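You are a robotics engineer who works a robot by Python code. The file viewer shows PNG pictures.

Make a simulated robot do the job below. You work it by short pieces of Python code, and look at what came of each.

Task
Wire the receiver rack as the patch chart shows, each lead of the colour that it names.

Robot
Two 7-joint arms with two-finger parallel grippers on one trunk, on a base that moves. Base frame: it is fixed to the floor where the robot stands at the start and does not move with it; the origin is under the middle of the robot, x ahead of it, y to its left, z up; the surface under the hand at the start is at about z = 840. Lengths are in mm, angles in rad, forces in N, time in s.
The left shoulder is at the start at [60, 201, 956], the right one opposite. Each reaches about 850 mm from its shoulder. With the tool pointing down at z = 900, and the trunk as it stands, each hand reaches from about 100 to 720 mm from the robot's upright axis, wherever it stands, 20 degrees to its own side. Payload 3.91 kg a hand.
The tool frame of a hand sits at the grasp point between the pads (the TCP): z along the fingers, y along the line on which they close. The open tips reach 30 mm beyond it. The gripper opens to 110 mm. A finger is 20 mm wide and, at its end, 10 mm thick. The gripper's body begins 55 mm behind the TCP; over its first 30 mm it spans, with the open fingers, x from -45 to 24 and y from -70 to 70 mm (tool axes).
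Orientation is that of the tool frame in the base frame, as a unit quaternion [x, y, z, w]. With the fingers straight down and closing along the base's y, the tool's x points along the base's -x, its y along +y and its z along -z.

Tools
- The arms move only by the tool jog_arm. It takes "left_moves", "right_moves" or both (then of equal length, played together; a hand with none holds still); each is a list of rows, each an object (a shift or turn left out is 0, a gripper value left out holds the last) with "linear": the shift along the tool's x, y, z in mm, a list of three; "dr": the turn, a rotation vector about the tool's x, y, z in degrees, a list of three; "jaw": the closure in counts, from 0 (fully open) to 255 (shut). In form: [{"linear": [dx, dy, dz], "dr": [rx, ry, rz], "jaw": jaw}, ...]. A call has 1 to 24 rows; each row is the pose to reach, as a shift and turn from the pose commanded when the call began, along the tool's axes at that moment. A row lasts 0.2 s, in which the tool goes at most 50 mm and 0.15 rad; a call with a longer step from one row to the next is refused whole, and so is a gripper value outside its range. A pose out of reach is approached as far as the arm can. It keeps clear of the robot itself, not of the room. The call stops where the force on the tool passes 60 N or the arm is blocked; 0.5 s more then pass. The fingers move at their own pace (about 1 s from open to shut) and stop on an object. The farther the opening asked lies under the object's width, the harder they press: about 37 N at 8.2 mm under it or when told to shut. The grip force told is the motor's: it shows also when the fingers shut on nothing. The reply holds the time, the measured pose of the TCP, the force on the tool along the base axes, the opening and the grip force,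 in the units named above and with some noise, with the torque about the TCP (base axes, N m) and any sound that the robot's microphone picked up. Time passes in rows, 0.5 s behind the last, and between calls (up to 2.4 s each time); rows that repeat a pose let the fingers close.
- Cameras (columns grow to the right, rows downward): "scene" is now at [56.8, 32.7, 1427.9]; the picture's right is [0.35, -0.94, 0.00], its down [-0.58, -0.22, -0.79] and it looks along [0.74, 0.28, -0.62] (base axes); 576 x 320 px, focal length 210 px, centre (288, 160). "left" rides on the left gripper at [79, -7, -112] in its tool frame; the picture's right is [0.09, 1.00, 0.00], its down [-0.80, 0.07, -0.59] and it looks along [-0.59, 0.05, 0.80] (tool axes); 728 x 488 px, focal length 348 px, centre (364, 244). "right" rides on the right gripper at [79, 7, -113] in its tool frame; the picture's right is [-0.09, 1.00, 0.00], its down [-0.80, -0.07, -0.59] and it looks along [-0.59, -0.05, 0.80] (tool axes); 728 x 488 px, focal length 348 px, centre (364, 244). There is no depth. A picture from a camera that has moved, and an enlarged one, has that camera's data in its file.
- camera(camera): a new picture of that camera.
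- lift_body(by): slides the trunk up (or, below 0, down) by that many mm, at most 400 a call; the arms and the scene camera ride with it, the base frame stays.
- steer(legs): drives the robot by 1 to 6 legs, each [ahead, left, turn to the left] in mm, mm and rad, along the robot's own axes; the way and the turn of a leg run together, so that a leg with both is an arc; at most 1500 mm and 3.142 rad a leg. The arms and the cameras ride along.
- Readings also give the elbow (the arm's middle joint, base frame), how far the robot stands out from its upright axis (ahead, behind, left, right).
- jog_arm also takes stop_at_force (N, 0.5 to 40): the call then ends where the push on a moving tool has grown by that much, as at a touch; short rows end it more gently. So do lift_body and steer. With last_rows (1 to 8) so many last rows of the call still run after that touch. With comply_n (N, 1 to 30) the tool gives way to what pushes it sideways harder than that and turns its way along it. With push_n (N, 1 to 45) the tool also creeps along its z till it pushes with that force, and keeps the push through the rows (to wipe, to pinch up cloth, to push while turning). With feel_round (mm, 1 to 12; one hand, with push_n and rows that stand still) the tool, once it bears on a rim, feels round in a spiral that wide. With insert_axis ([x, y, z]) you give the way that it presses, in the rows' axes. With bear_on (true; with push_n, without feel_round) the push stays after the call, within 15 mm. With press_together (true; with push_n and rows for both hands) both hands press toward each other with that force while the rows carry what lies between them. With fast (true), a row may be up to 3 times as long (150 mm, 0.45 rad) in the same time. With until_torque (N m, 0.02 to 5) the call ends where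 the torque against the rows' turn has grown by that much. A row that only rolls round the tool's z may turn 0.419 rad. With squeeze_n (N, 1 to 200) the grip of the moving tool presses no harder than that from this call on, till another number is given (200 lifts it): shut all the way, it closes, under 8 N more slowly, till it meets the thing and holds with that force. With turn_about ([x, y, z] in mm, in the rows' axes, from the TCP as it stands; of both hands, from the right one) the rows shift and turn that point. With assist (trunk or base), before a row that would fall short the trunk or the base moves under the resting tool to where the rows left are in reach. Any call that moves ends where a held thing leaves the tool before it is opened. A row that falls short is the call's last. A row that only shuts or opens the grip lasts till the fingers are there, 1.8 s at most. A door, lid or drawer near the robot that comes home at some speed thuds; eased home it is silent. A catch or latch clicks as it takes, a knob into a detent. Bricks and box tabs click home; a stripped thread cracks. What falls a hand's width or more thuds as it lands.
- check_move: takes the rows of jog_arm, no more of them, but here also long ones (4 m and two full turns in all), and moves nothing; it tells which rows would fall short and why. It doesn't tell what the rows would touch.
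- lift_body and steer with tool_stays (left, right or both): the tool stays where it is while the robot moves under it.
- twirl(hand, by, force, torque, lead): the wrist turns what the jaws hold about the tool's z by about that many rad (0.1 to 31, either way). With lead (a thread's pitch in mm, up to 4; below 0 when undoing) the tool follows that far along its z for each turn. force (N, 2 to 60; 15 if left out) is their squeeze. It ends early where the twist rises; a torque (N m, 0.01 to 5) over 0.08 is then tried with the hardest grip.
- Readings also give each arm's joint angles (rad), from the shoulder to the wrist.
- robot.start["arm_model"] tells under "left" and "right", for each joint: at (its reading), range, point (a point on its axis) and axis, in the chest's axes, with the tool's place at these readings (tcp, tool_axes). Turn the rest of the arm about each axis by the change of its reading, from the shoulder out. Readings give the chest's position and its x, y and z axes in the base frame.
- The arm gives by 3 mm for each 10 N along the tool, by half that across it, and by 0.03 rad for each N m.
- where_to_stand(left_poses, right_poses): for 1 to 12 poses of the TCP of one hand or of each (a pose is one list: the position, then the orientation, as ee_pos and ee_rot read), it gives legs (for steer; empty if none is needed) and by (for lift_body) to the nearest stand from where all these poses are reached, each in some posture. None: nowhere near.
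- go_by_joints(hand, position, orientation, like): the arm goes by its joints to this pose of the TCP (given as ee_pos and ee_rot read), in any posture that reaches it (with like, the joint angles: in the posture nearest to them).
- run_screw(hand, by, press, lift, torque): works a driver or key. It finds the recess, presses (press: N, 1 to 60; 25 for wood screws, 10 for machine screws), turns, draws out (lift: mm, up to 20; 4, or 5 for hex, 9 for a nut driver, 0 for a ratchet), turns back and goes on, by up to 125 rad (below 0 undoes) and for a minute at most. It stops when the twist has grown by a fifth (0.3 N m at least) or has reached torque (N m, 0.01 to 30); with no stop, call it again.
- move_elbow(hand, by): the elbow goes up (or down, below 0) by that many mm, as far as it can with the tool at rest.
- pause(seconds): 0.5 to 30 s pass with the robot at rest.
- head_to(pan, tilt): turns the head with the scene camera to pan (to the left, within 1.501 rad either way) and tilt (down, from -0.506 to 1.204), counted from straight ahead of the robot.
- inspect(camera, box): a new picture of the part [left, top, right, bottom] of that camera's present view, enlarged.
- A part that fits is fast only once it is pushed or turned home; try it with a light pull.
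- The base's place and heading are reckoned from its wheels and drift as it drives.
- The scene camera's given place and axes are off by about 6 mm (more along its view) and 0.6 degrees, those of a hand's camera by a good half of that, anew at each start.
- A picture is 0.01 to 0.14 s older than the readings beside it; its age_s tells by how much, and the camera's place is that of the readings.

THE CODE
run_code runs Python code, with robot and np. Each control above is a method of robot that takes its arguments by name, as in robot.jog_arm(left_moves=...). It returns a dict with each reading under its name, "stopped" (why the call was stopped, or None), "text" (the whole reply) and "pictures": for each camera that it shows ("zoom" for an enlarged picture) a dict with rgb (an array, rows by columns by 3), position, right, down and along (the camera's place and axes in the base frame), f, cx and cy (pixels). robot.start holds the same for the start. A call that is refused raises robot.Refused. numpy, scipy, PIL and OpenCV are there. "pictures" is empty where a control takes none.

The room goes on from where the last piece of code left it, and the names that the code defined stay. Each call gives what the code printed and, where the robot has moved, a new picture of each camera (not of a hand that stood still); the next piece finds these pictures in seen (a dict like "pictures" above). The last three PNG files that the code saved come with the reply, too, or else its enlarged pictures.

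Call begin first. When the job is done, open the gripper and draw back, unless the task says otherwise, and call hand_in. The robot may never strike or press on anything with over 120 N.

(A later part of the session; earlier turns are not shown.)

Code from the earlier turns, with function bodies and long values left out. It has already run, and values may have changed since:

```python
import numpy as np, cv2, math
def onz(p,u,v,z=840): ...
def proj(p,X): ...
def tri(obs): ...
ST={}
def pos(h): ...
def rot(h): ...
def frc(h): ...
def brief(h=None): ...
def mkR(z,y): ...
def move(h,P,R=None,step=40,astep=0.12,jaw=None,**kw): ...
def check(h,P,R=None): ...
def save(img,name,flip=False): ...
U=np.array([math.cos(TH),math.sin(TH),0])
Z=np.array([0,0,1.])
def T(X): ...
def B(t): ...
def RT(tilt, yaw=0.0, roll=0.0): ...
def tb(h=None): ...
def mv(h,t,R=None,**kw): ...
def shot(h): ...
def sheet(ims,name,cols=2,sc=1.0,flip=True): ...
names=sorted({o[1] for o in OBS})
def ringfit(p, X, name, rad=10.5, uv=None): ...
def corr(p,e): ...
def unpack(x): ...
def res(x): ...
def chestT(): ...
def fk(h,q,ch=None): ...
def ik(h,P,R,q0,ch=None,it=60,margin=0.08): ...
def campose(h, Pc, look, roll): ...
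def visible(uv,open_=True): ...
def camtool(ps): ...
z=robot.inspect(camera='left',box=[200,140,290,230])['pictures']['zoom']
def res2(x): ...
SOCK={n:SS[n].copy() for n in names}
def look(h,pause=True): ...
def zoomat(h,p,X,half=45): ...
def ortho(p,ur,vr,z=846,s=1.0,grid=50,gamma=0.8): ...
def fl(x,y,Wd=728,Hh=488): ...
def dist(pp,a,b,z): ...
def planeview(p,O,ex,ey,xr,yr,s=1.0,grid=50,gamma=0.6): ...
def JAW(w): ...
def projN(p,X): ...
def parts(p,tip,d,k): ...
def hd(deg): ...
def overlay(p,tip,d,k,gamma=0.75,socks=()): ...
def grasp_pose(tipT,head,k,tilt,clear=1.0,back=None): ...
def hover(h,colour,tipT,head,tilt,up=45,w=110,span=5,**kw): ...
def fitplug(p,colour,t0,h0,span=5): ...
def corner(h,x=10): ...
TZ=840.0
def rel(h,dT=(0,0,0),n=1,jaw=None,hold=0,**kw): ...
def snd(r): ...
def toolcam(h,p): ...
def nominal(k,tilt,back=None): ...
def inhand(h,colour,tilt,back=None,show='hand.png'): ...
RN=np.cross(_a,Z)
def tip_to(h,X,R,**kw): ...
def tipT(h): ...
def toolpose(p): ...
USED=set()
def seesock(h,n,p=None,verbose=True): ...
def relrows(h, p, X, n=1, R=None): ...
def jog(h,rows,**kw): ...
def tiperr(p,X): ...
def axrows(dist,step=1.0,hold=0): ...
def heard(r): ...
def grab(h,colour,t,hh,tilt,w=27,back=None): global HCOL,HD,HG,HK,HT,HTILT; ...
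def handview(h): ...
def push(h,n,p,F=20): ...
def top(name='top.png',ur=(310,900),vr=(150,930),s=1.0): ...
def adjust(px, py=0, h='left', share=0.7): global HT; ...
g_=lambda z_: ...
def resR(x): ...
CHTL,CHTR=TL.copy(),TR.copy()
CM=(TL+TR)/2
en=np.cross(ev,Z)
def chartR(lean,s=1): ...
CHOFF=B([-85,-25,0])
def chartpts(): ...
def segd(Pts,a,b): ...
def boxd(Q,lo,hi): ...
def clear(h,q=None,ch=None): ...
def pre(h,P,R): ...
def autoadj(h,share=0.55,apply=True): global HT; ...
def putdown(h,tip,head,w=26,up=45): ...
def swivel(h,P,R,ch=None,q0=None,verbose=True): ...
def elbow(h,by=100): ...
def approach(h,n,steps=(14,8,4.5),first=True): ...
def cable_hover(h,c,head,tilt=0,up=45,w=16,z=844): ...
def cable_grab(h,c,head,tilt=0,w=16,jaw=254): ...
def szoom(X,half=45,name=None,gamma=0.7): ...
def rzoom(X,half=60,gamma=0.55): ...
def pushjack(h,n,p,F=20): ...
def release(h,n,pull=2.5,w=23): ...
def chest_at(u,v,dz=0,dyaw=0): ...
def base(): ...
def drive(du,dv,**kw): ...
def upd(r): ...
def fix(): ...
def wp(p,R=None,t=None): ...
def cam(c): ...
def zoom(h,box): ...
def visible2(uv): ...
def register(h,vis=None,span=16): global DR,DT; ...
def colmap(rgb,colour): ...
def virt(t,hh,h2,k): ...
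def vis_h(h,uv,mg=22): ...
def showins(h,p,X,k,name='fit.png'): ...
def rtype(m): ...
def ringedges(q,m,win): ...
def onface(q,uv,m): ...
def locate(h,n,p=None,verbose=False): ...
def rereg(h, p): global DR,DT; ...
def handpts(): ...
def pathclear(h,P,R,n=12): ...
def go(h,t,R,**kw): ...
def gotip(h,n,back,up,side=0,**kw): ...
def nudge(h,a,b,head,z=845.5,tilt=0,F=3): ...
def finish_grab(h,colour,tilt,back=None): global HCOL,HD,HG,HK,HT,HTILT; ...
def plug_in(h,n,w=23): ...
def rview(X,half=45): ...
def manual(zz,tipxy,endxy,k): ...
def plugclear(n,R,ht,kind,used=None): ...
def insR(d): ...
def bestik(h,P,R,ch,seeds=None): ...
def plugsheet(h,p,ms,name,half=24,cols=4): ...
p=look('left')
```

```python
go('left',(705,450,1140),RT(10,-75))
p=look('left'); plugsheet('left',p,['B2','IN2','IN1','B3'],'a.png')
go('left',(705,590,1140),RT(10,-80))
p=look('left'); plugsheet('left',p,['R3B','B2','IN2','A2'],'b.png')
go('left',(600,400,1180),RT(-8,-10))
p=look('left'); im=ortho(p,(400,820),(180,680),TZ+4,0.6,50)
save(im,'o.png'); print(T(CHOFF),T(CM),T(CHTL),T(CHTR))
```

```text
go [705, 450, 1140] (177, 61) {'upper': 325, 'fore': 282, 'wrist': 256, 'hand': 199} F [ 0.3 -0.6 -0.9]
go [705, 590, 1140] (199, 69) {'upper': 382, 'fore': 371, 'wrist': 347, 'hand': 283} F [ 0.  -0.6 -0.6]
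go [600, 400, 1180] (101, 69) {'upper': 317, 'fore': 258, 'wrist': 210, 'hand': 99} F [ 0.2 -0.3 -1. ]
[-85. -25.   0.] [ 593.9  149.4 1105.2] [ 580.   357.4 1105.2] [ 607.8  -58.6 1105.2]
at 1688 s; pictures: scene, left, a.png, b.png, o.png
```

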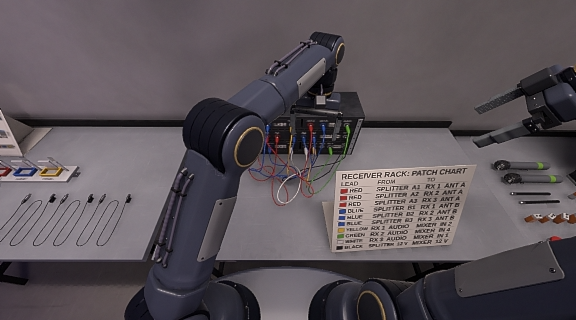

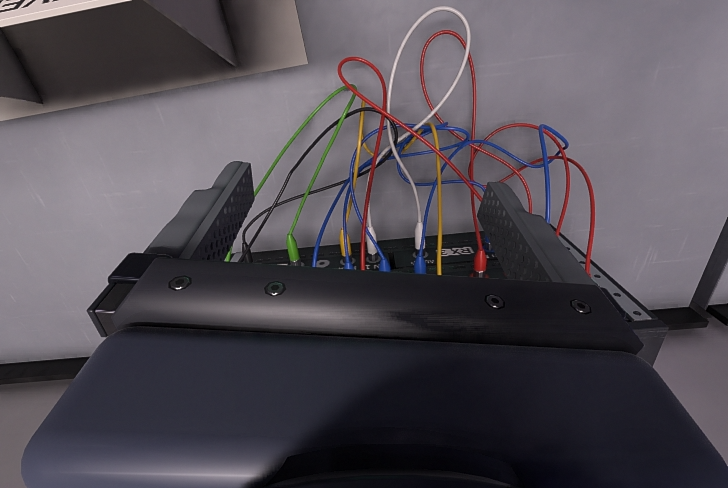

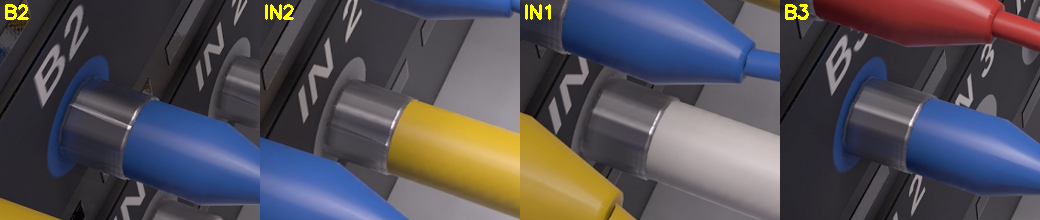

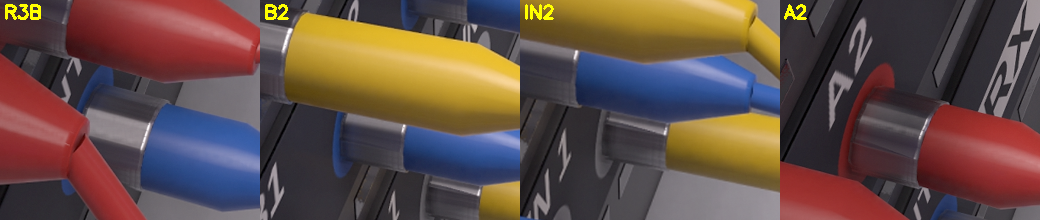

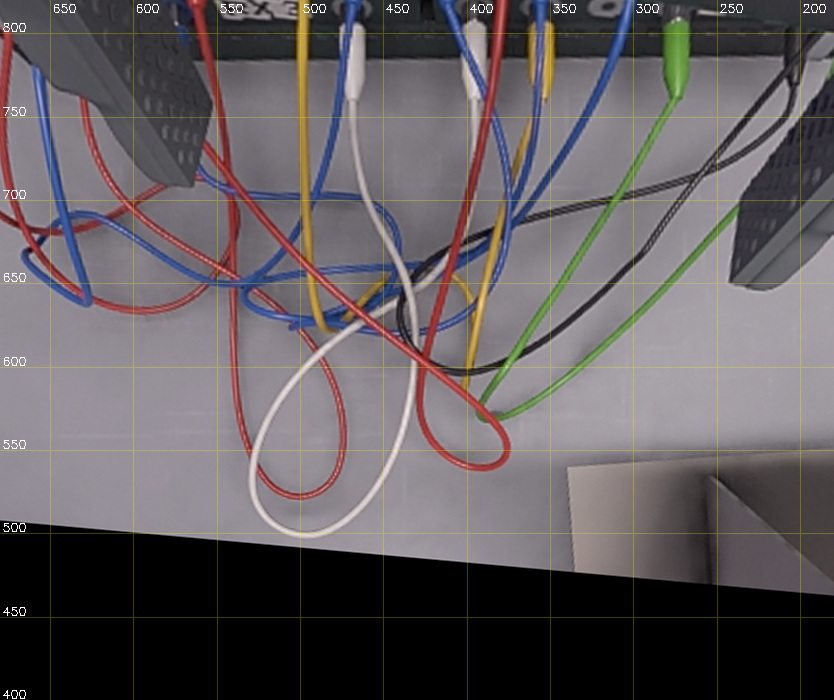

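```python
go('left',(540,560,1200),RT(35,-60))
go('left',(530,560,1130),RT(62,-90))
Rch=chartR(29.5,1)
go('right',T(CM+CHOFF+Z*170),chartR(5))
go('right',T(CM+CHOFF+Z*120),chartR(5),jaw=JAW(26))
pre('right',CM+CHOFF,Rch); pre('right',CM+Z*13,Rch)
pr=look('right'); pl=look('left'); ps=look('scene')
def mark(p,Xs,half=150,flip=True):
    z=zoomat(p['h'],p,np.mean(Xs,0) if False else Xs[0],half); im=z['rgb'].copy()
    for X in Xs:
        c=proj(z,X); cv2.circle(im,(int(c[0]),int(c[1])),6,(0,255,255),1)
    return im[::-1,::-1] if flip else im
save(np.ascontiguousarray(mark(pl,[CHTL+CHOFF,CM+CHOFF,CHTR+CHOFF],90)),'l.png')
im=pr['rgb'].copy()
for X in np.linspace(CHTL+CHOFF,CHTR+CHOFF,15):
    c=proj(pr,X)
    if abs(c).max()<2000: cv2.circle(im,(int(c[0]),int(c[1])),3,(0,255,255),1)
save(im,'r.png')
```

```text
go [540, 560, 1200] (101, 191) {'upper': 407, 'fore': 378, 'wrist': 320, 'hand': 204} F [ 0.6  0.2 -0.5]
go [530, 560, 1130] (195, 208) {'upper': 406, 'fore': 384, 'wrist': 321, 'hand': 197} F [ 0.1 -0.5 -0.1]
go [509.0, 124.0, 1275.0] (139, 310) {'upper': 243, 'fore': 327, 'wrist': 266, 'hand': 141} F [-0.1  0.4 -0.3]
go [509.0, 124.0, 1225.0] (90, 284) {'upper': 243, 'fore': 282, 'wrist': 217, 'hand': 92} F [-0.3 -0.1 -0.8]
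pre True [-0.02, 0.51, -0.34, 1.43, -0.32, 1.64, 1.34] {'upper': 242, 'fore': 159, 'wrist': 95, 'hand': 0}
pre True [-0.03, 0.74, -0.31, 1.02, -0.25, 1.83, 1.35] {'upper': 200, 'fore': 186, 'wrist': 161, 'hand': 41}
at 1700 s; pictures: scene, right, left, l.png, r.png
```

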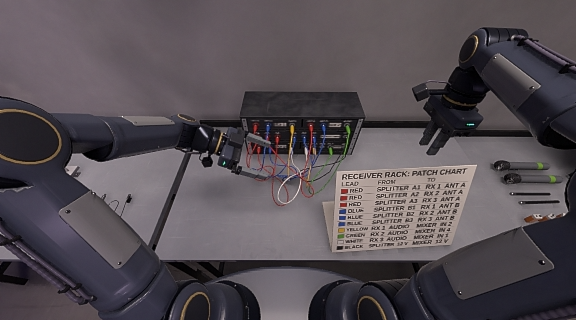

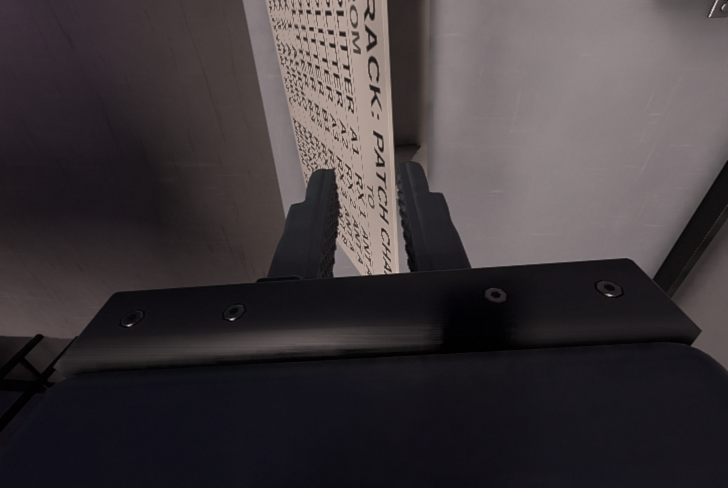

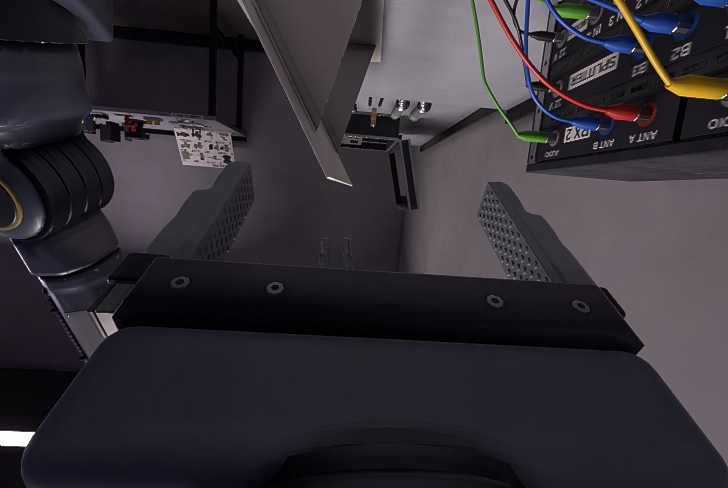

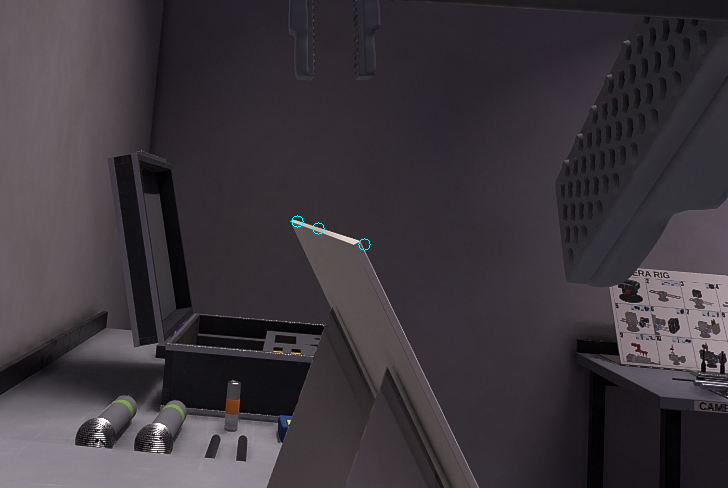

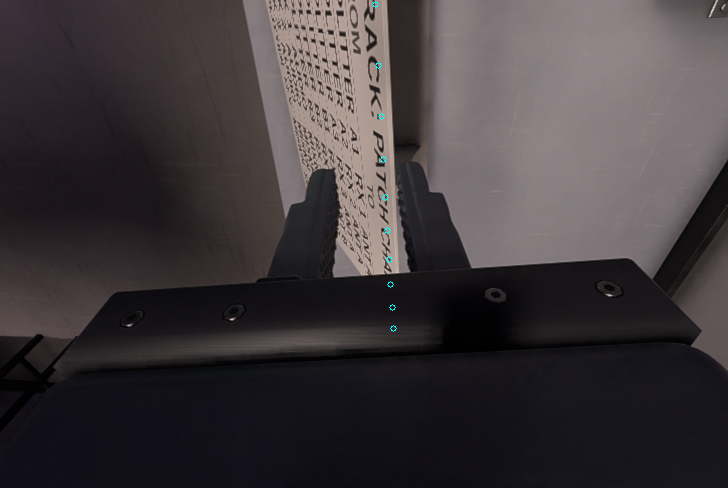

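```python
G=CM+CHOFF+U*4
r=move('right',G+Z*50+en*8,chartR(15),jaw=JAW(32))
r=move('right',G-Rch.apply([0,0,38]),Rch,step=15,stop_at_force=2)
pl=look('left'); save(np.ascontiguousarray(mark(pl,[G],70)),'l0.png')
r=move('right',G+Rch.apply([0,0,3]),Rch,step=6,stop_at_force=2); tb('right')
pl=look('left'); save(np.ascontiguousarray(mark(pl,[G],70)),'l.png')
```

```text
right T [ 510.7  124.8 1103. ] z [-0.495, -0.035, -0.868] y [0.867, 0.055, -0.496] F [-0.3 -0.8 -0.2] w 32.0 gf 0.1 q [-0.05, 0.52, -0.38, 1.42, -0.3, 1.64, 1.33] elb [ 330.5  188.6 1413. ]
at 1705 s; pictures: scene, right, l0.png, l.png
```

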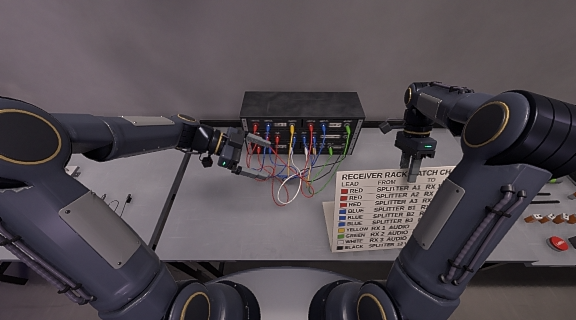

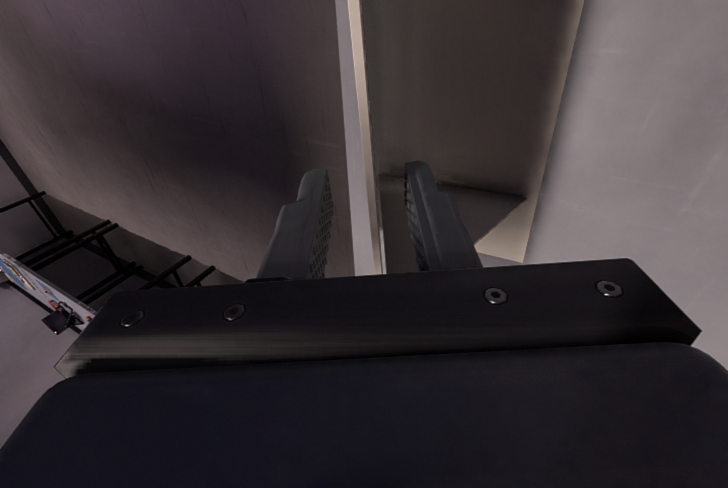

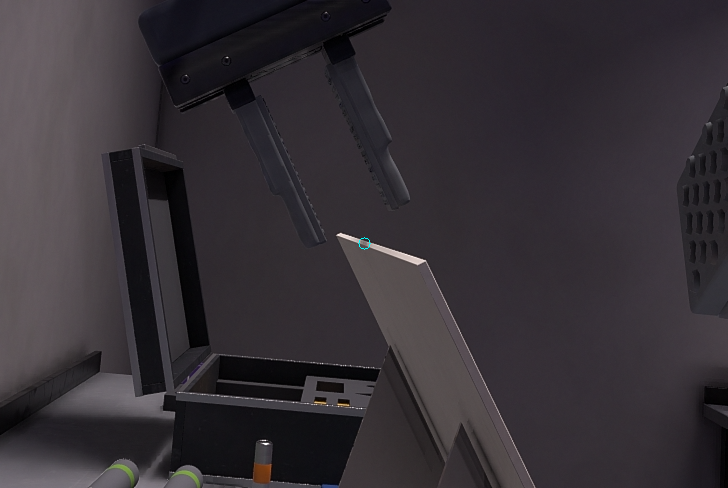

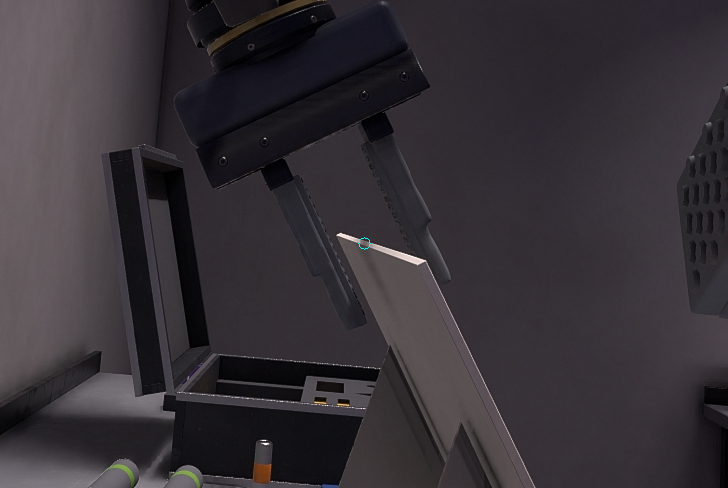

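```python
r=rel('right',jaw=255,hold=2); print(ST['right_grip_width'],T(frc('right')))
r=rel('right',(0,0,11),n=5,hold=2); snd(r); print(T(frc('right'))); tb('right')
go('left',(530,560,1090),RT(30,-90))
pl=look('left'); save(zoomat('left',pl,B([520,330,870]),170)['rgb'],'l.png',True)
```

```text
2.4 [-0.4  0.2  0.7]
[-0.3 -0.1 -2.3]
right T [ 508.4  124.7 1115. ] z [-0.489, -0.036, -0.871] y [0.869, 0.058, -0.491] F [-0.3 -0.1 -2.3] w 2.4 gf 37.6 q [-0.06, 0.5, -0.38, 1.41, -0.3, 1.66, 1.33] elb [ 328.6  188.4 1414.2]
go [530, 560, 1090] (196, 205) {'upper': 406, 'fore': 325, 'wrist': 274, 'hand': 203} F [ 0.2 -0.3 -0.4]
at 1710 s; pictures: scene, right, left, l.png
```

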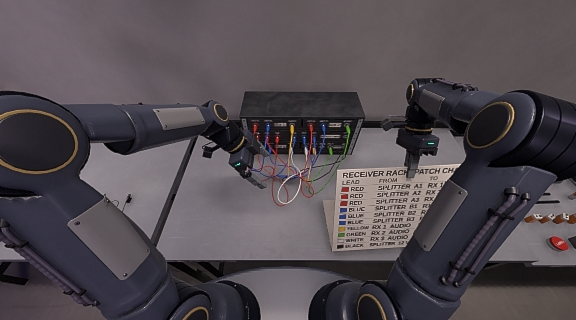

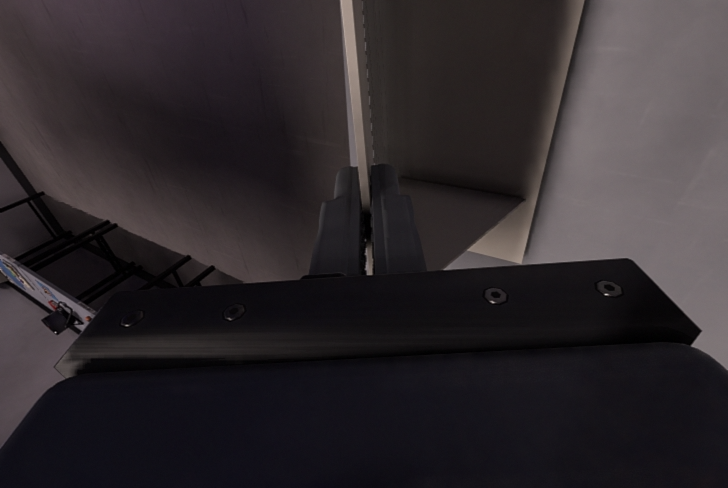

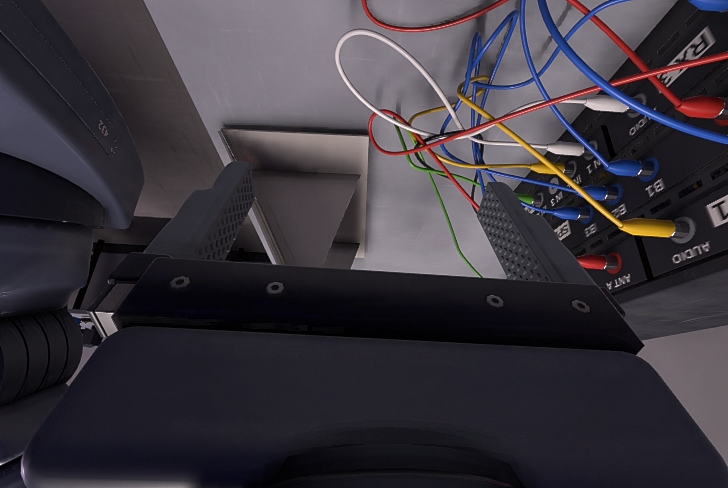

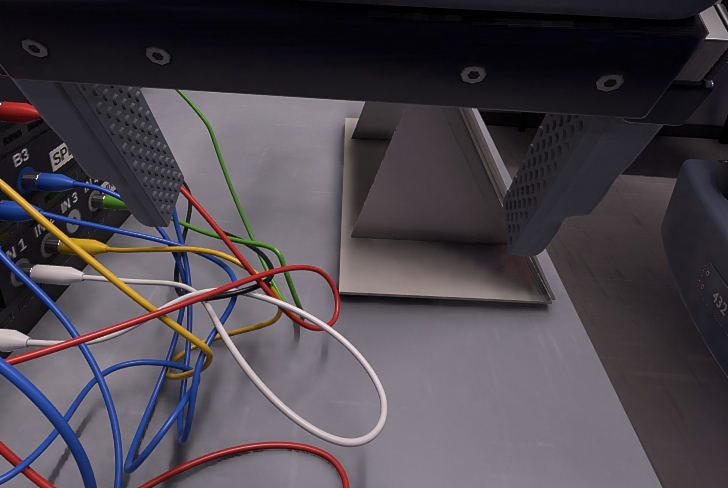

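```python
r=rel('right',(82,0,0),n=14,stop_at_force=2.5); print(r['stopped'],T(frc('right')))
if not r['stopped']:
    r=rel('right',(0,16,0),n=5,stop_at_force=2.5); print(r['stopped'],T(frc('right')))
tb('right')
pl=look('left'); save(zoomat('left',pl,B([590,350,860]),100)['rgb'],'l.png',True)
```

```text
None [-0.3  0.1 -3.1]
None [-0.7 -0.4 -2.2]
right T [ 592.9  139.3 1113.5] z [-0.491, -0.037, -0.87] y [0.869, 0.056, -0.492] F [-0.7 -0.4 -2.2] w 2.4 gf 36.9 q [-0.03, 0.74, -0.35, 1.03, -0.24, 1.82, 1.31] elb [ 392.4  204.8 1371.7]
at 1716 s; pictures: scene, right, l.png
```

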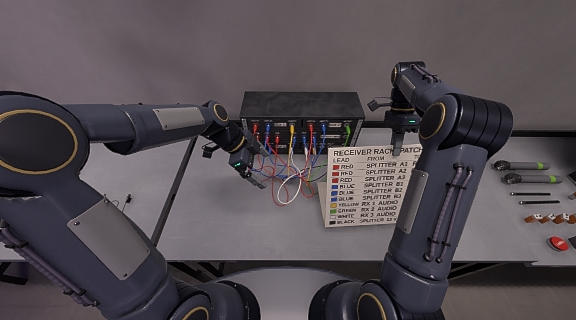

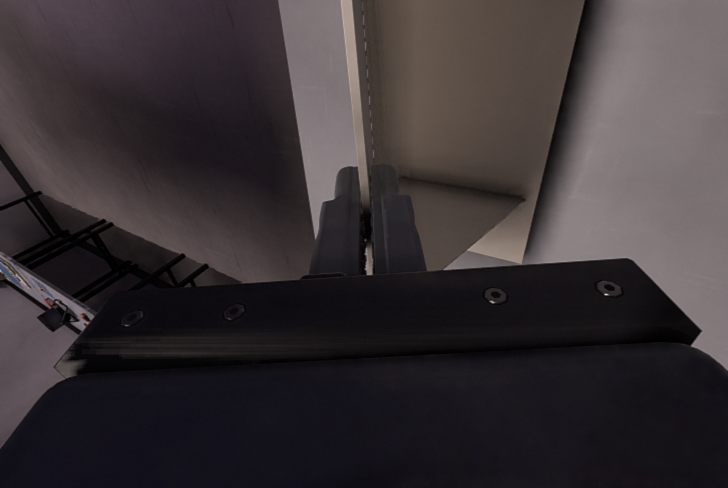

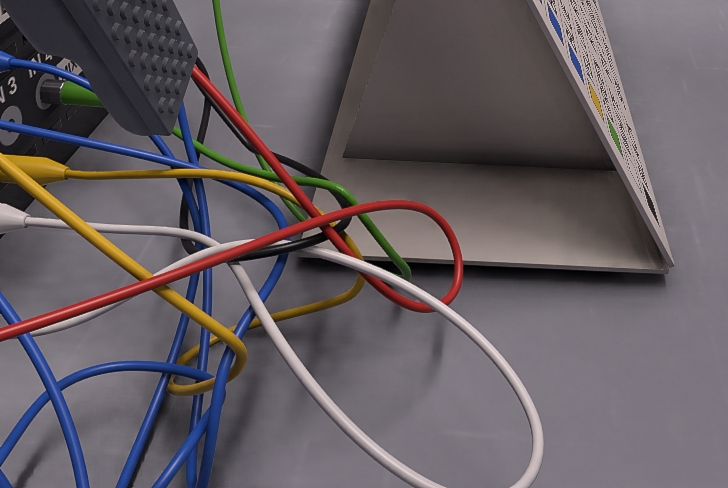

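```python
r=rel('right',(-70,-16,0),n=12,stop_at_force=2.5); print(r['stopped'],T(frc('right')))
tb('right')
pl=look('left'); save(zoomat('left',pl,B([590,350,860]),100)['rgb'],'l.png',True)
```

```text
None [ 0.4  0.1 -2. ]
right T [ 521.5  125.9 1113.4] z [-0.489, -0.036, -0.871] y [0.869, 0.058, -0.491] F [ 0.4  0.1 -2. ] w 2.4 gf 36.6 q [-0.06, 0.54, -0.39, 1.36, -0.29, 1.68, 1.32] elb [ 335.2  190.3 1410.4]
at 1720 s; pictures: scene, right, l.png
```

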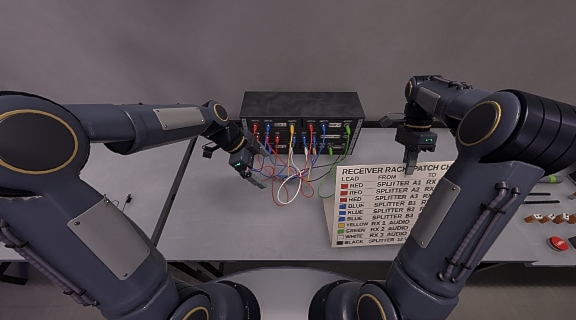

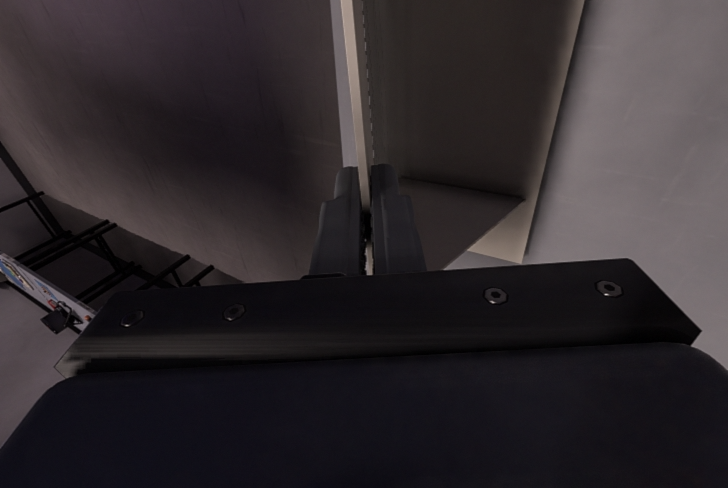

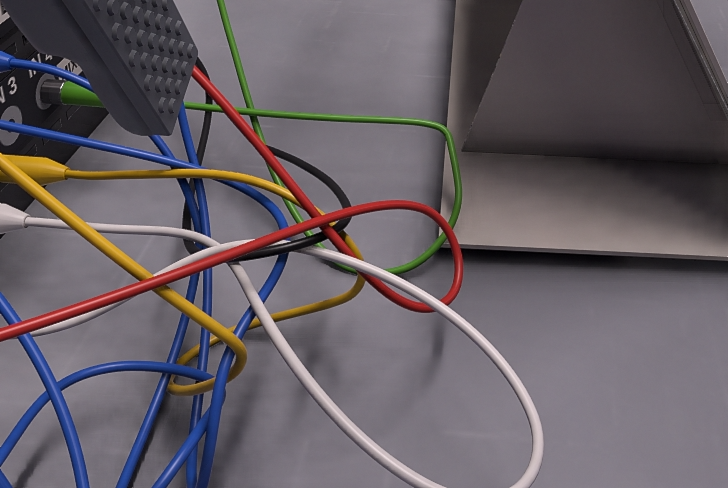

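```python
r=rel('right',(-13,0,0),n=4,stop_at_force=2.5)
r=rel('right',(0,0,-9),n=6,hold=2); print(T(frc('right'))); tb('right')
go('left',(590,480,1080),RT(15,-90))
pl=look('left'); save(zoomat('left',pl,B([570,335,850]),80)['rgb'],'l.png',True)
```

```text
[ 0.7  0.2 -2.7]
right T [ 509.6  124.6 1105.7] z [-0.489, -0.036, -0.871] y [0.869, 0.058, -0.491] F [ 0.7  0.2 -2.7] w 2.4 gf 37.1 q [-0.06, 0.51, -0.39, 1.43, -0.3, 1.64, 1.32] elb [ 328.3  187.5 1412.9]
go [590, 480, 1080] (129, 148) {'upper': 391, 'fore': 237, 'wrist': 191, 'hand': 129} F [-0.7 -0.2 -0.3]
at 1724 s; pictures: scene, right, left, l.png
```

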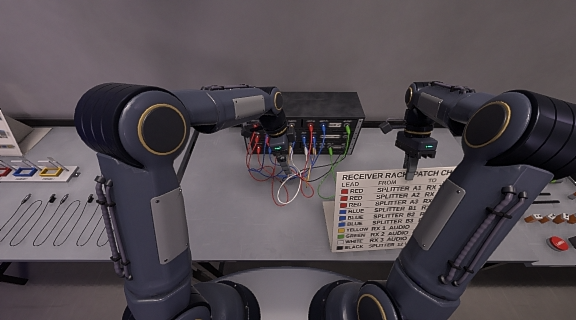

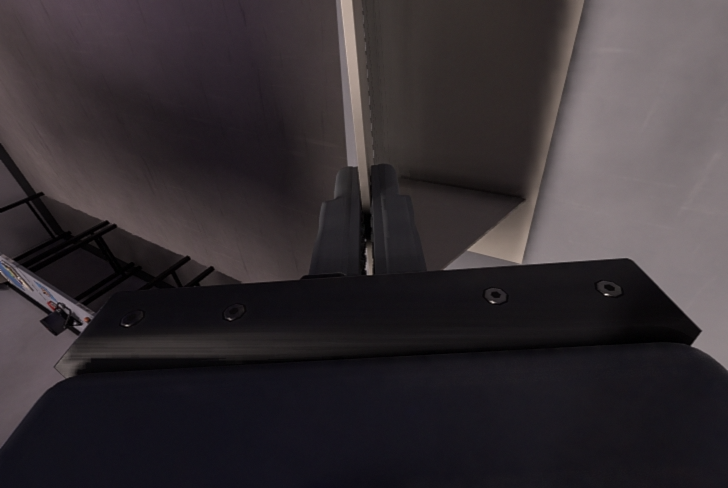

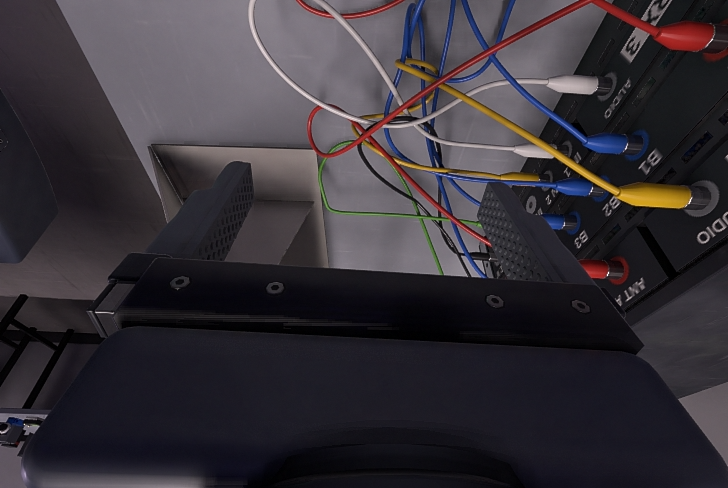

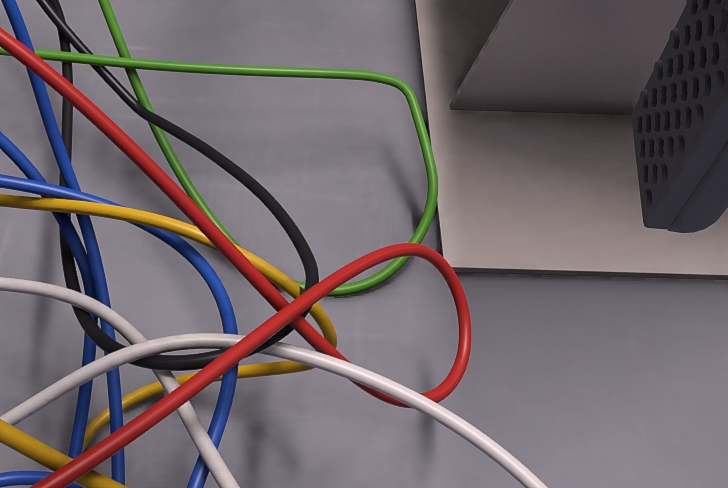

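```python
r=rel('right',(0,0,-2),n=2,hold=2); print(T(frc('right')))
r=rel('right',(42,0,0),n=14,stop_at_force=2.5); print(r['stopped'],T(frc('right')))
pl=look('left'); save(zoomat('left',pl,B([590,335,850]),80)['rgb'],'l0.png',True)
if not r['stopped']:
    r=rel('right',(36,0,0),n=12,stop_at_force=2.5); print(r['stopped'],T(frc('right')))
tb('right')
pl=look('left'); save(zoomat('left',pl,B([600,335,850]),80)['rgb'],'l.png',True)
```

```text
[ 1.5 -0.4 -0.1]
None [-0.6  0.1 -2.7]
None [-0.3 -0.5 -1.4]
right T [ 587.4  123.1 1102.8] z [-0.493, -0.034, -0.869] y [0.867, 0.057, -0.494] F [-0.3 -0.5 -1.4] w 2.4 gf 37.5 q [-0.01, 0.74, -0.37, 1.04, -0.24, 1.79, 1.28] elb [ 394.3  200.  1367.4]
at 1732 s; pictures: scene, right, l0.png, l.png
```

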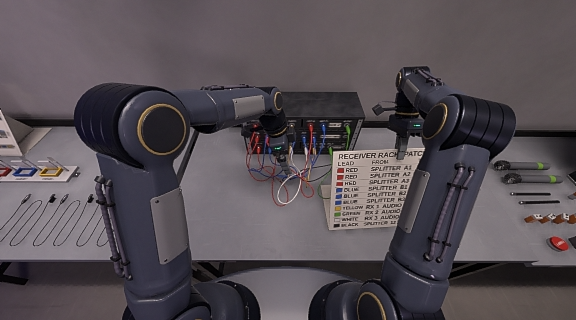

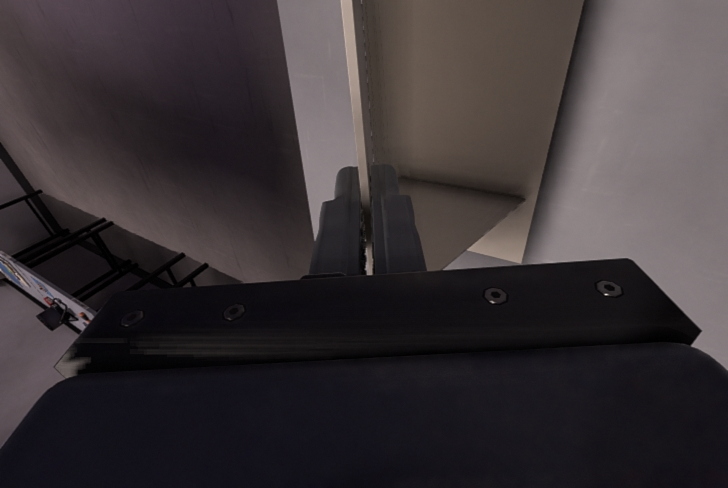

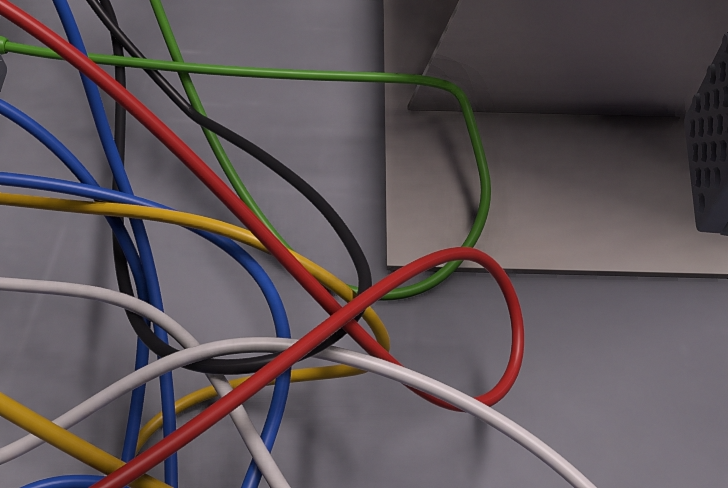

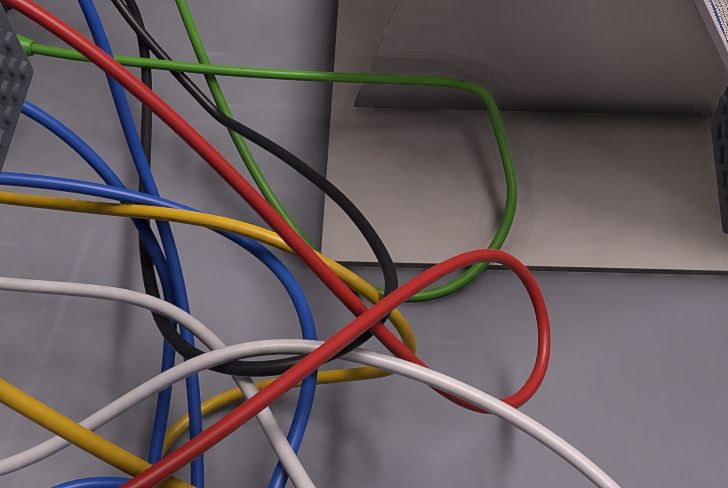

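```python
r=rel('right',(1,17,0),n=8,stop_at_force=2.5,hold=1); print(r['stopped'],T(frc('right')))
tb('right')
pl=look('left'); save(zoomat('left',pl,B([600,350,850]),55)['rgb'],'l.png',True)
```

```text
stopped: stopped in row 6 (right hand): the force on the tool changed by as much as was asked; the commanded pose now lies on the row's line, as far along as the tool got
stopped in row 6 (right hand): the force on the tool changed by as much as was asked; the commanded pose now lies on the row's line, as far along as the tool got [-0.3  0.6 -2.5]
right T [ 587.9  130.5 1104.4] z [-0.492, -0.036, -0.87] y [0.868, 0.057, -0.493] F [-0.3  0.6 -2.5] w 2.4 gf 36.7 q [-0.02, 0.74, -0.37, 1.05, -0.24, 1.78, 1.3] elb [ 391.8  203.5 1372. ]
STOPPED stopped in row 6 (right hand): the force on the tool changed by as much as was asked; the commanded pose now lies on the row's line, as far along as the tool got
at 1734 s; pictures: scene, right, l.png
```

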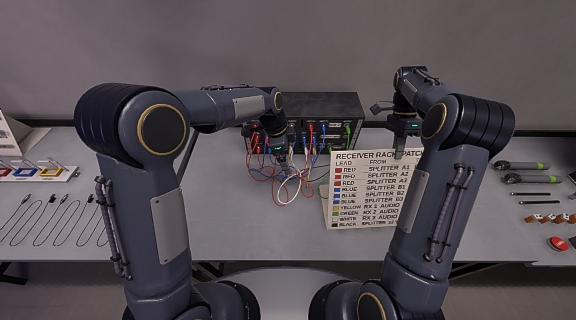

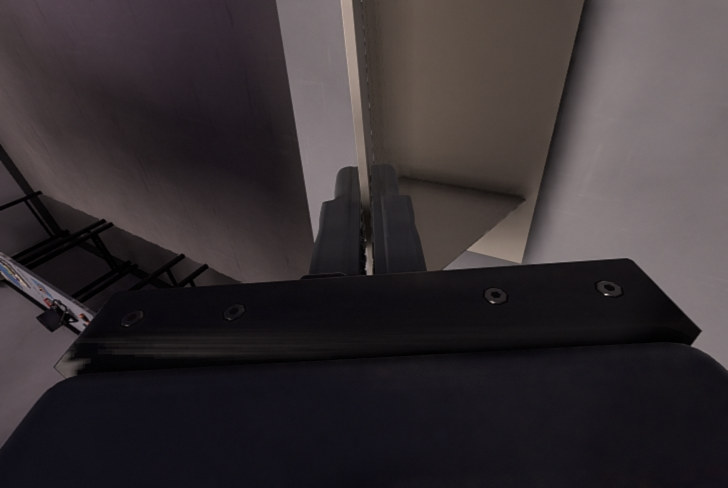

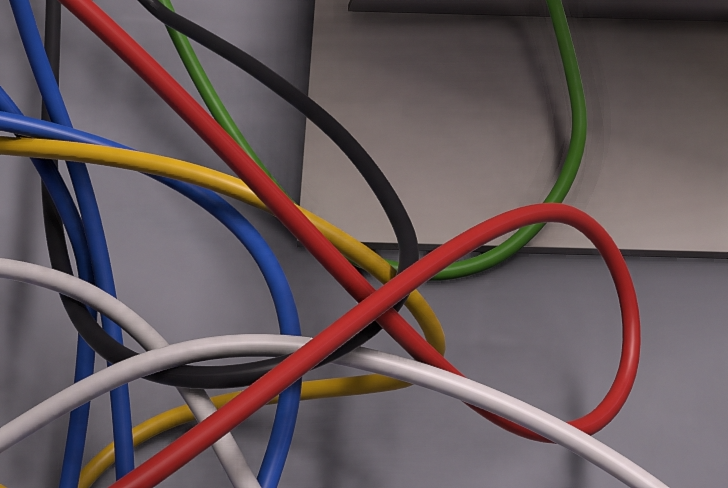

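```python
r=rel('right',(0,0,-1.5),n=2,hold=2); print(T(frc('right'))); tb('right')
CHOFF=B([-4,-19,0])
go('left',(680,400,1140),RT(0,-95))
pl=look('left'); save(zoomat('left',pl,B([612,345,845]),40)['rgb'],'l.png',True)
```

```text
[ 2.1 -0.6  2. ]
right T [ 587.6  130.7 1103.9] z [-0.497, -0.038, -0.867] y [0.865, 0.055, -0.499] F [ 2.1 -0.6  2. ] w 2.4 gf 36.7 q [-0.02, 0.74, -0.37, 1.06, -0.24, 1.79, 1.3] elb [ 394.1  202.8 1371.5]
go [680, 400, 1140] (83, 89) {'upper': 288, 'fore': 214, 'wrist': 170, 'hand': 84} F [0.1 0.6 0.5]
at 1737 s; pictures: scene, left, l.png
```

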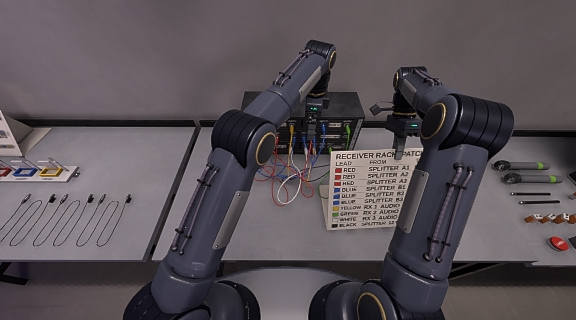

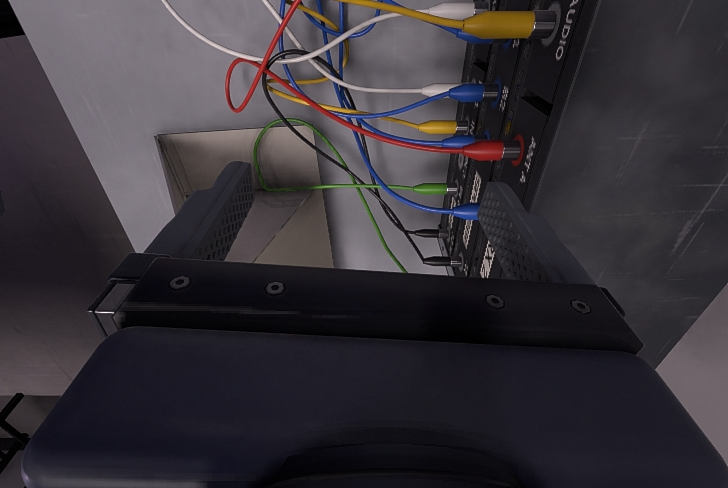

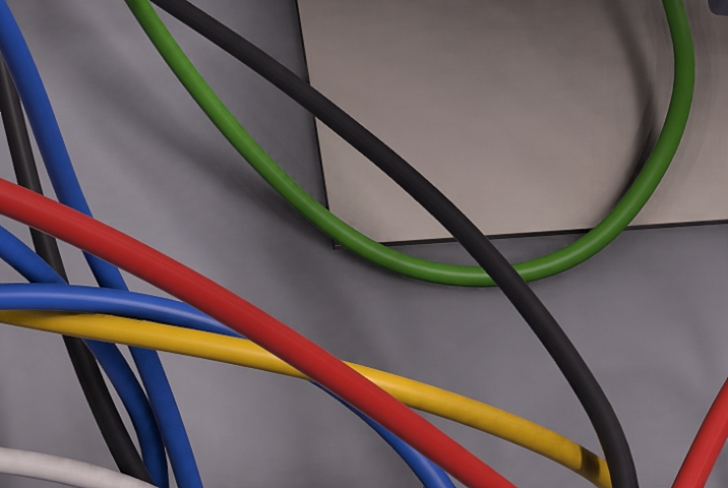

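```python
go('left',(640,560,1200),RT(10,-50))
go('left',(480,780,1250),RT(15,-30))
r=rel('right',(0,0,0.5),hold=1); r=rel('right',jaw=JAW(40),hold=2); snd(r)
P=pos('right'); Rr=rot('right')
r=move('right',P-Rr.apply([0,0,45]),Rr,step=10,stop_at_force=3); snd(r)
r=move('right',pos('right')+B([-20,0,70]),chartR(10),step=20); snd(r)
go('right',(470,60,1300),RT(10,20),jaw=JAW(110))
ps=look('scene'); im=ps['rgb'].copy()
z=zoomat('scene',ps,B([510,150,980]),260); im=z['rgb'].copy()
for X in(CHTL,CHTR):
    c=proj(z,X); cv2.circle(im,(int(c[0]),int(c[1])),4,(0,255,255),1)
save(im,'s.png')
```

```text
go [640, 560, 1200] (85, 89) {'upper': 446, 'fore': 345, 'wrist': 295, 'hand': 203} F [ 0.4 -0.5 -0.4]
go [480, 780, 1250] (203, 157) {'upper': 453, 'fore': 553, 'wrist': 511, 'hand': 430} F [-0.2 -0.8 -0.2]
go [470, 60, 1300] (75, 209) {'upper': 314, 'fore': 382, 'wrist': 319, 'hand': 194} F [-1.  -0.4 -0.3]
Traceback (most recent call last):
  File "code199", line 9, in <module>
    z=zoomat('scene',ps,B([510,150,980]),260); im=z['rgb'].copy()
  File "code20", line 14, in zoomat
    return zoom(h,[c[0]-hx,c[1]-half,c[0]+hx,c[1]+half])
  File "code86", line 22, in zoom
    p=corr(wp(robot.inspect(camera=h,box=[float(b) for b in box])['pictures']['zoom']),ECORR[h]); p['h']=h; return p
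              ~~~~~~~~~~~~~^^^^^^^^^^^^^^^^^^^^^^^^^^^^^^^^^^^^^^
Refused: -360.0 is not a number from 0 to 576
at 1752 s; pictures: scene, right, left
```

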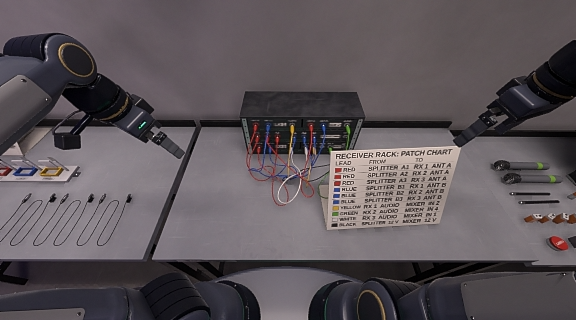

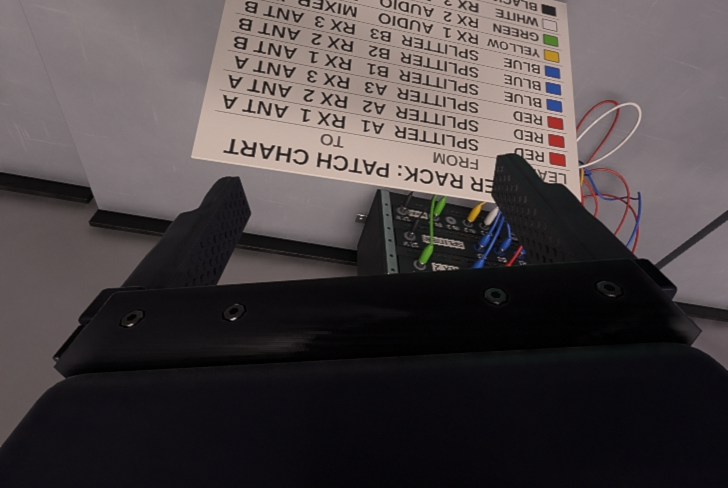

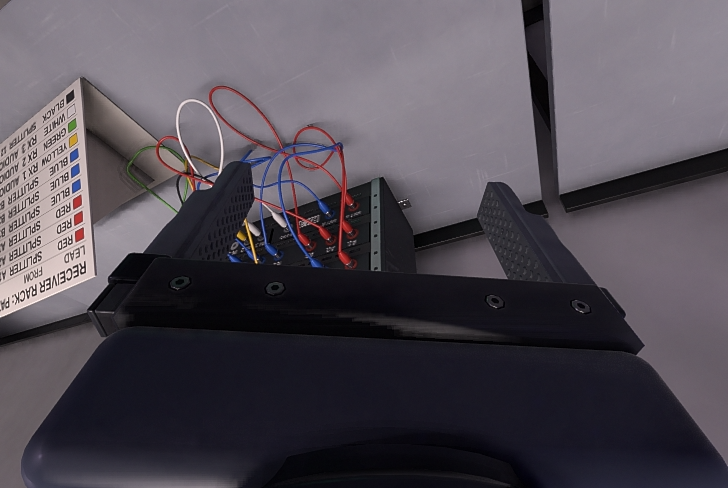

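```python
z=zoom('scene',[315,140,470,238]); im=z['rgb'].copy()
for X in(CHTL,CHTR):
    c=proj(z,X); cv2.circle(im,(int(c[0]),int(c[1])),4,(0,255,255),1)
save(im,'s.png')
go('left',(560,500,1190),RT(8,-8))
p=look('left'); z=zoom('left',[150,20,560,275]); save(np.clip(255*(z['rgb']/255.)**0.8,0,255).astype(np.uint8),'w.png',True)
pr=look('right'); im=pr['rgb'].copy()
for X in(CHTL,CHTR):
    c=proj(pr,X); cv2.circle(im,(int(c[0]),int(c[1])),4,(0,255,255),1)
save(im,'r.png',True)
print('corners now', T(onz(pr,191,157,1105.2)), 'first', T(CHTR))
```

```text
go [560, 500, 1190] (137, 227) {'upper': 453, 'fore': 291, 'wrist': 237, 'hand': 137} F [1.7 0.4 0.2]
corners now [ 601.2  -73.  1105.2] first [ 607.8  -58.6 1105.2]
at 1756 s; pictures: scene, left, s.png, w.png, r.png
```

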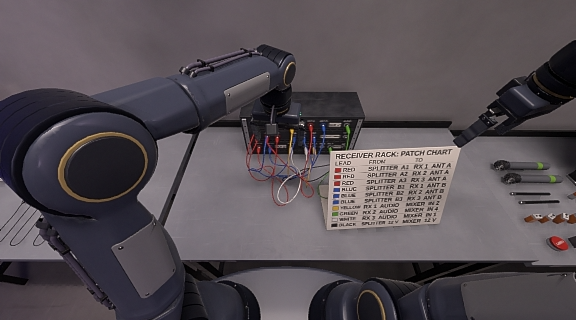

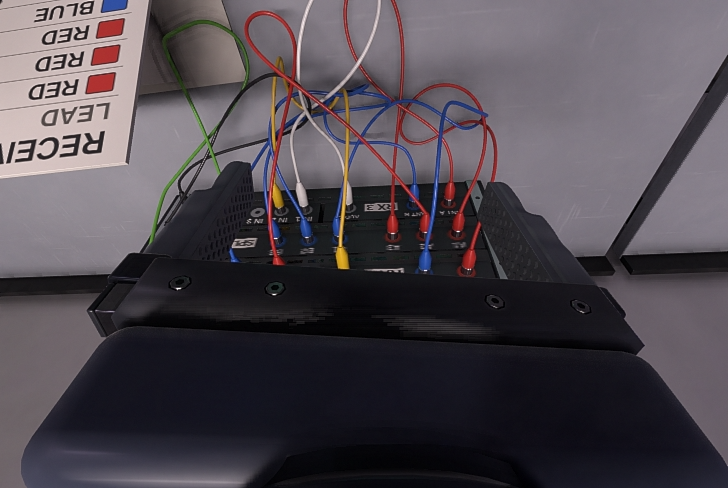

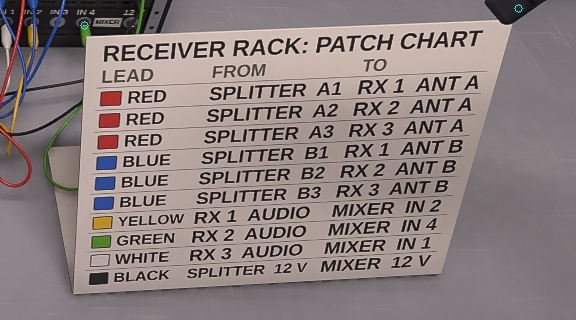

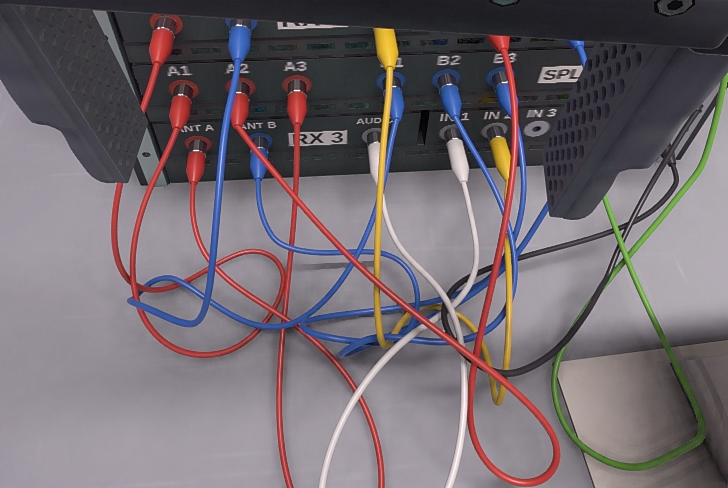

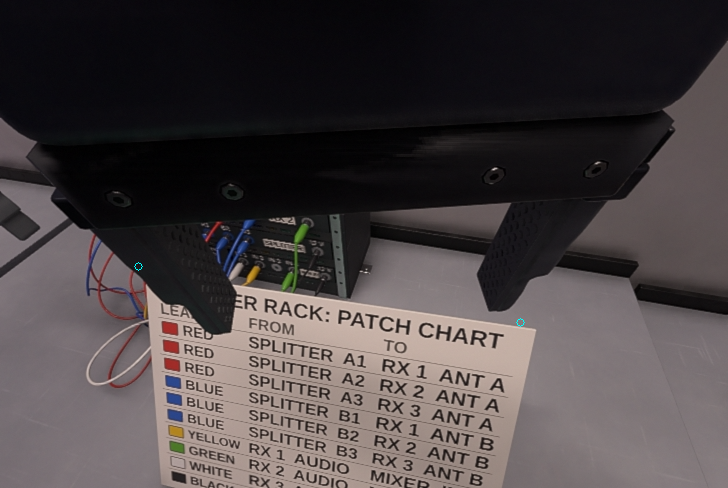

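```python
g=lambda z: np.clip(255*(z['rgb']/255.)**0.75,0,255).astype(np.uint8)
save(g(zoom('left',[235,55,435,190])),'w1.png',True)
go('left',(620,500,1110),RT(12,-70))
p=look('left'); save(g(zoomat('left',p,B([660,440,870]),95)),'w2.png',True)
go('left',(600,440,1100),RT(0,10))
p=look('left'); save(g(zoomat('left',p,B([665,440,870]),95)),'w3.png',True)
```

```text
go [620, 500, 1110] (125, 133) {'upper': 437, 'fore': 244, 'wrist': 195, 'hand': 129} F [ 0.2 -0.4  0.2]
go [600, 440, 1100] (64, 133) {'upper': 385, 'fore': 181, 'wrist': 126, 'hand': 64} F [ 0.2  0.5 -0.5]
at 1762 s; pictures: scene, left, w1.png, w2.png, w3.png
```

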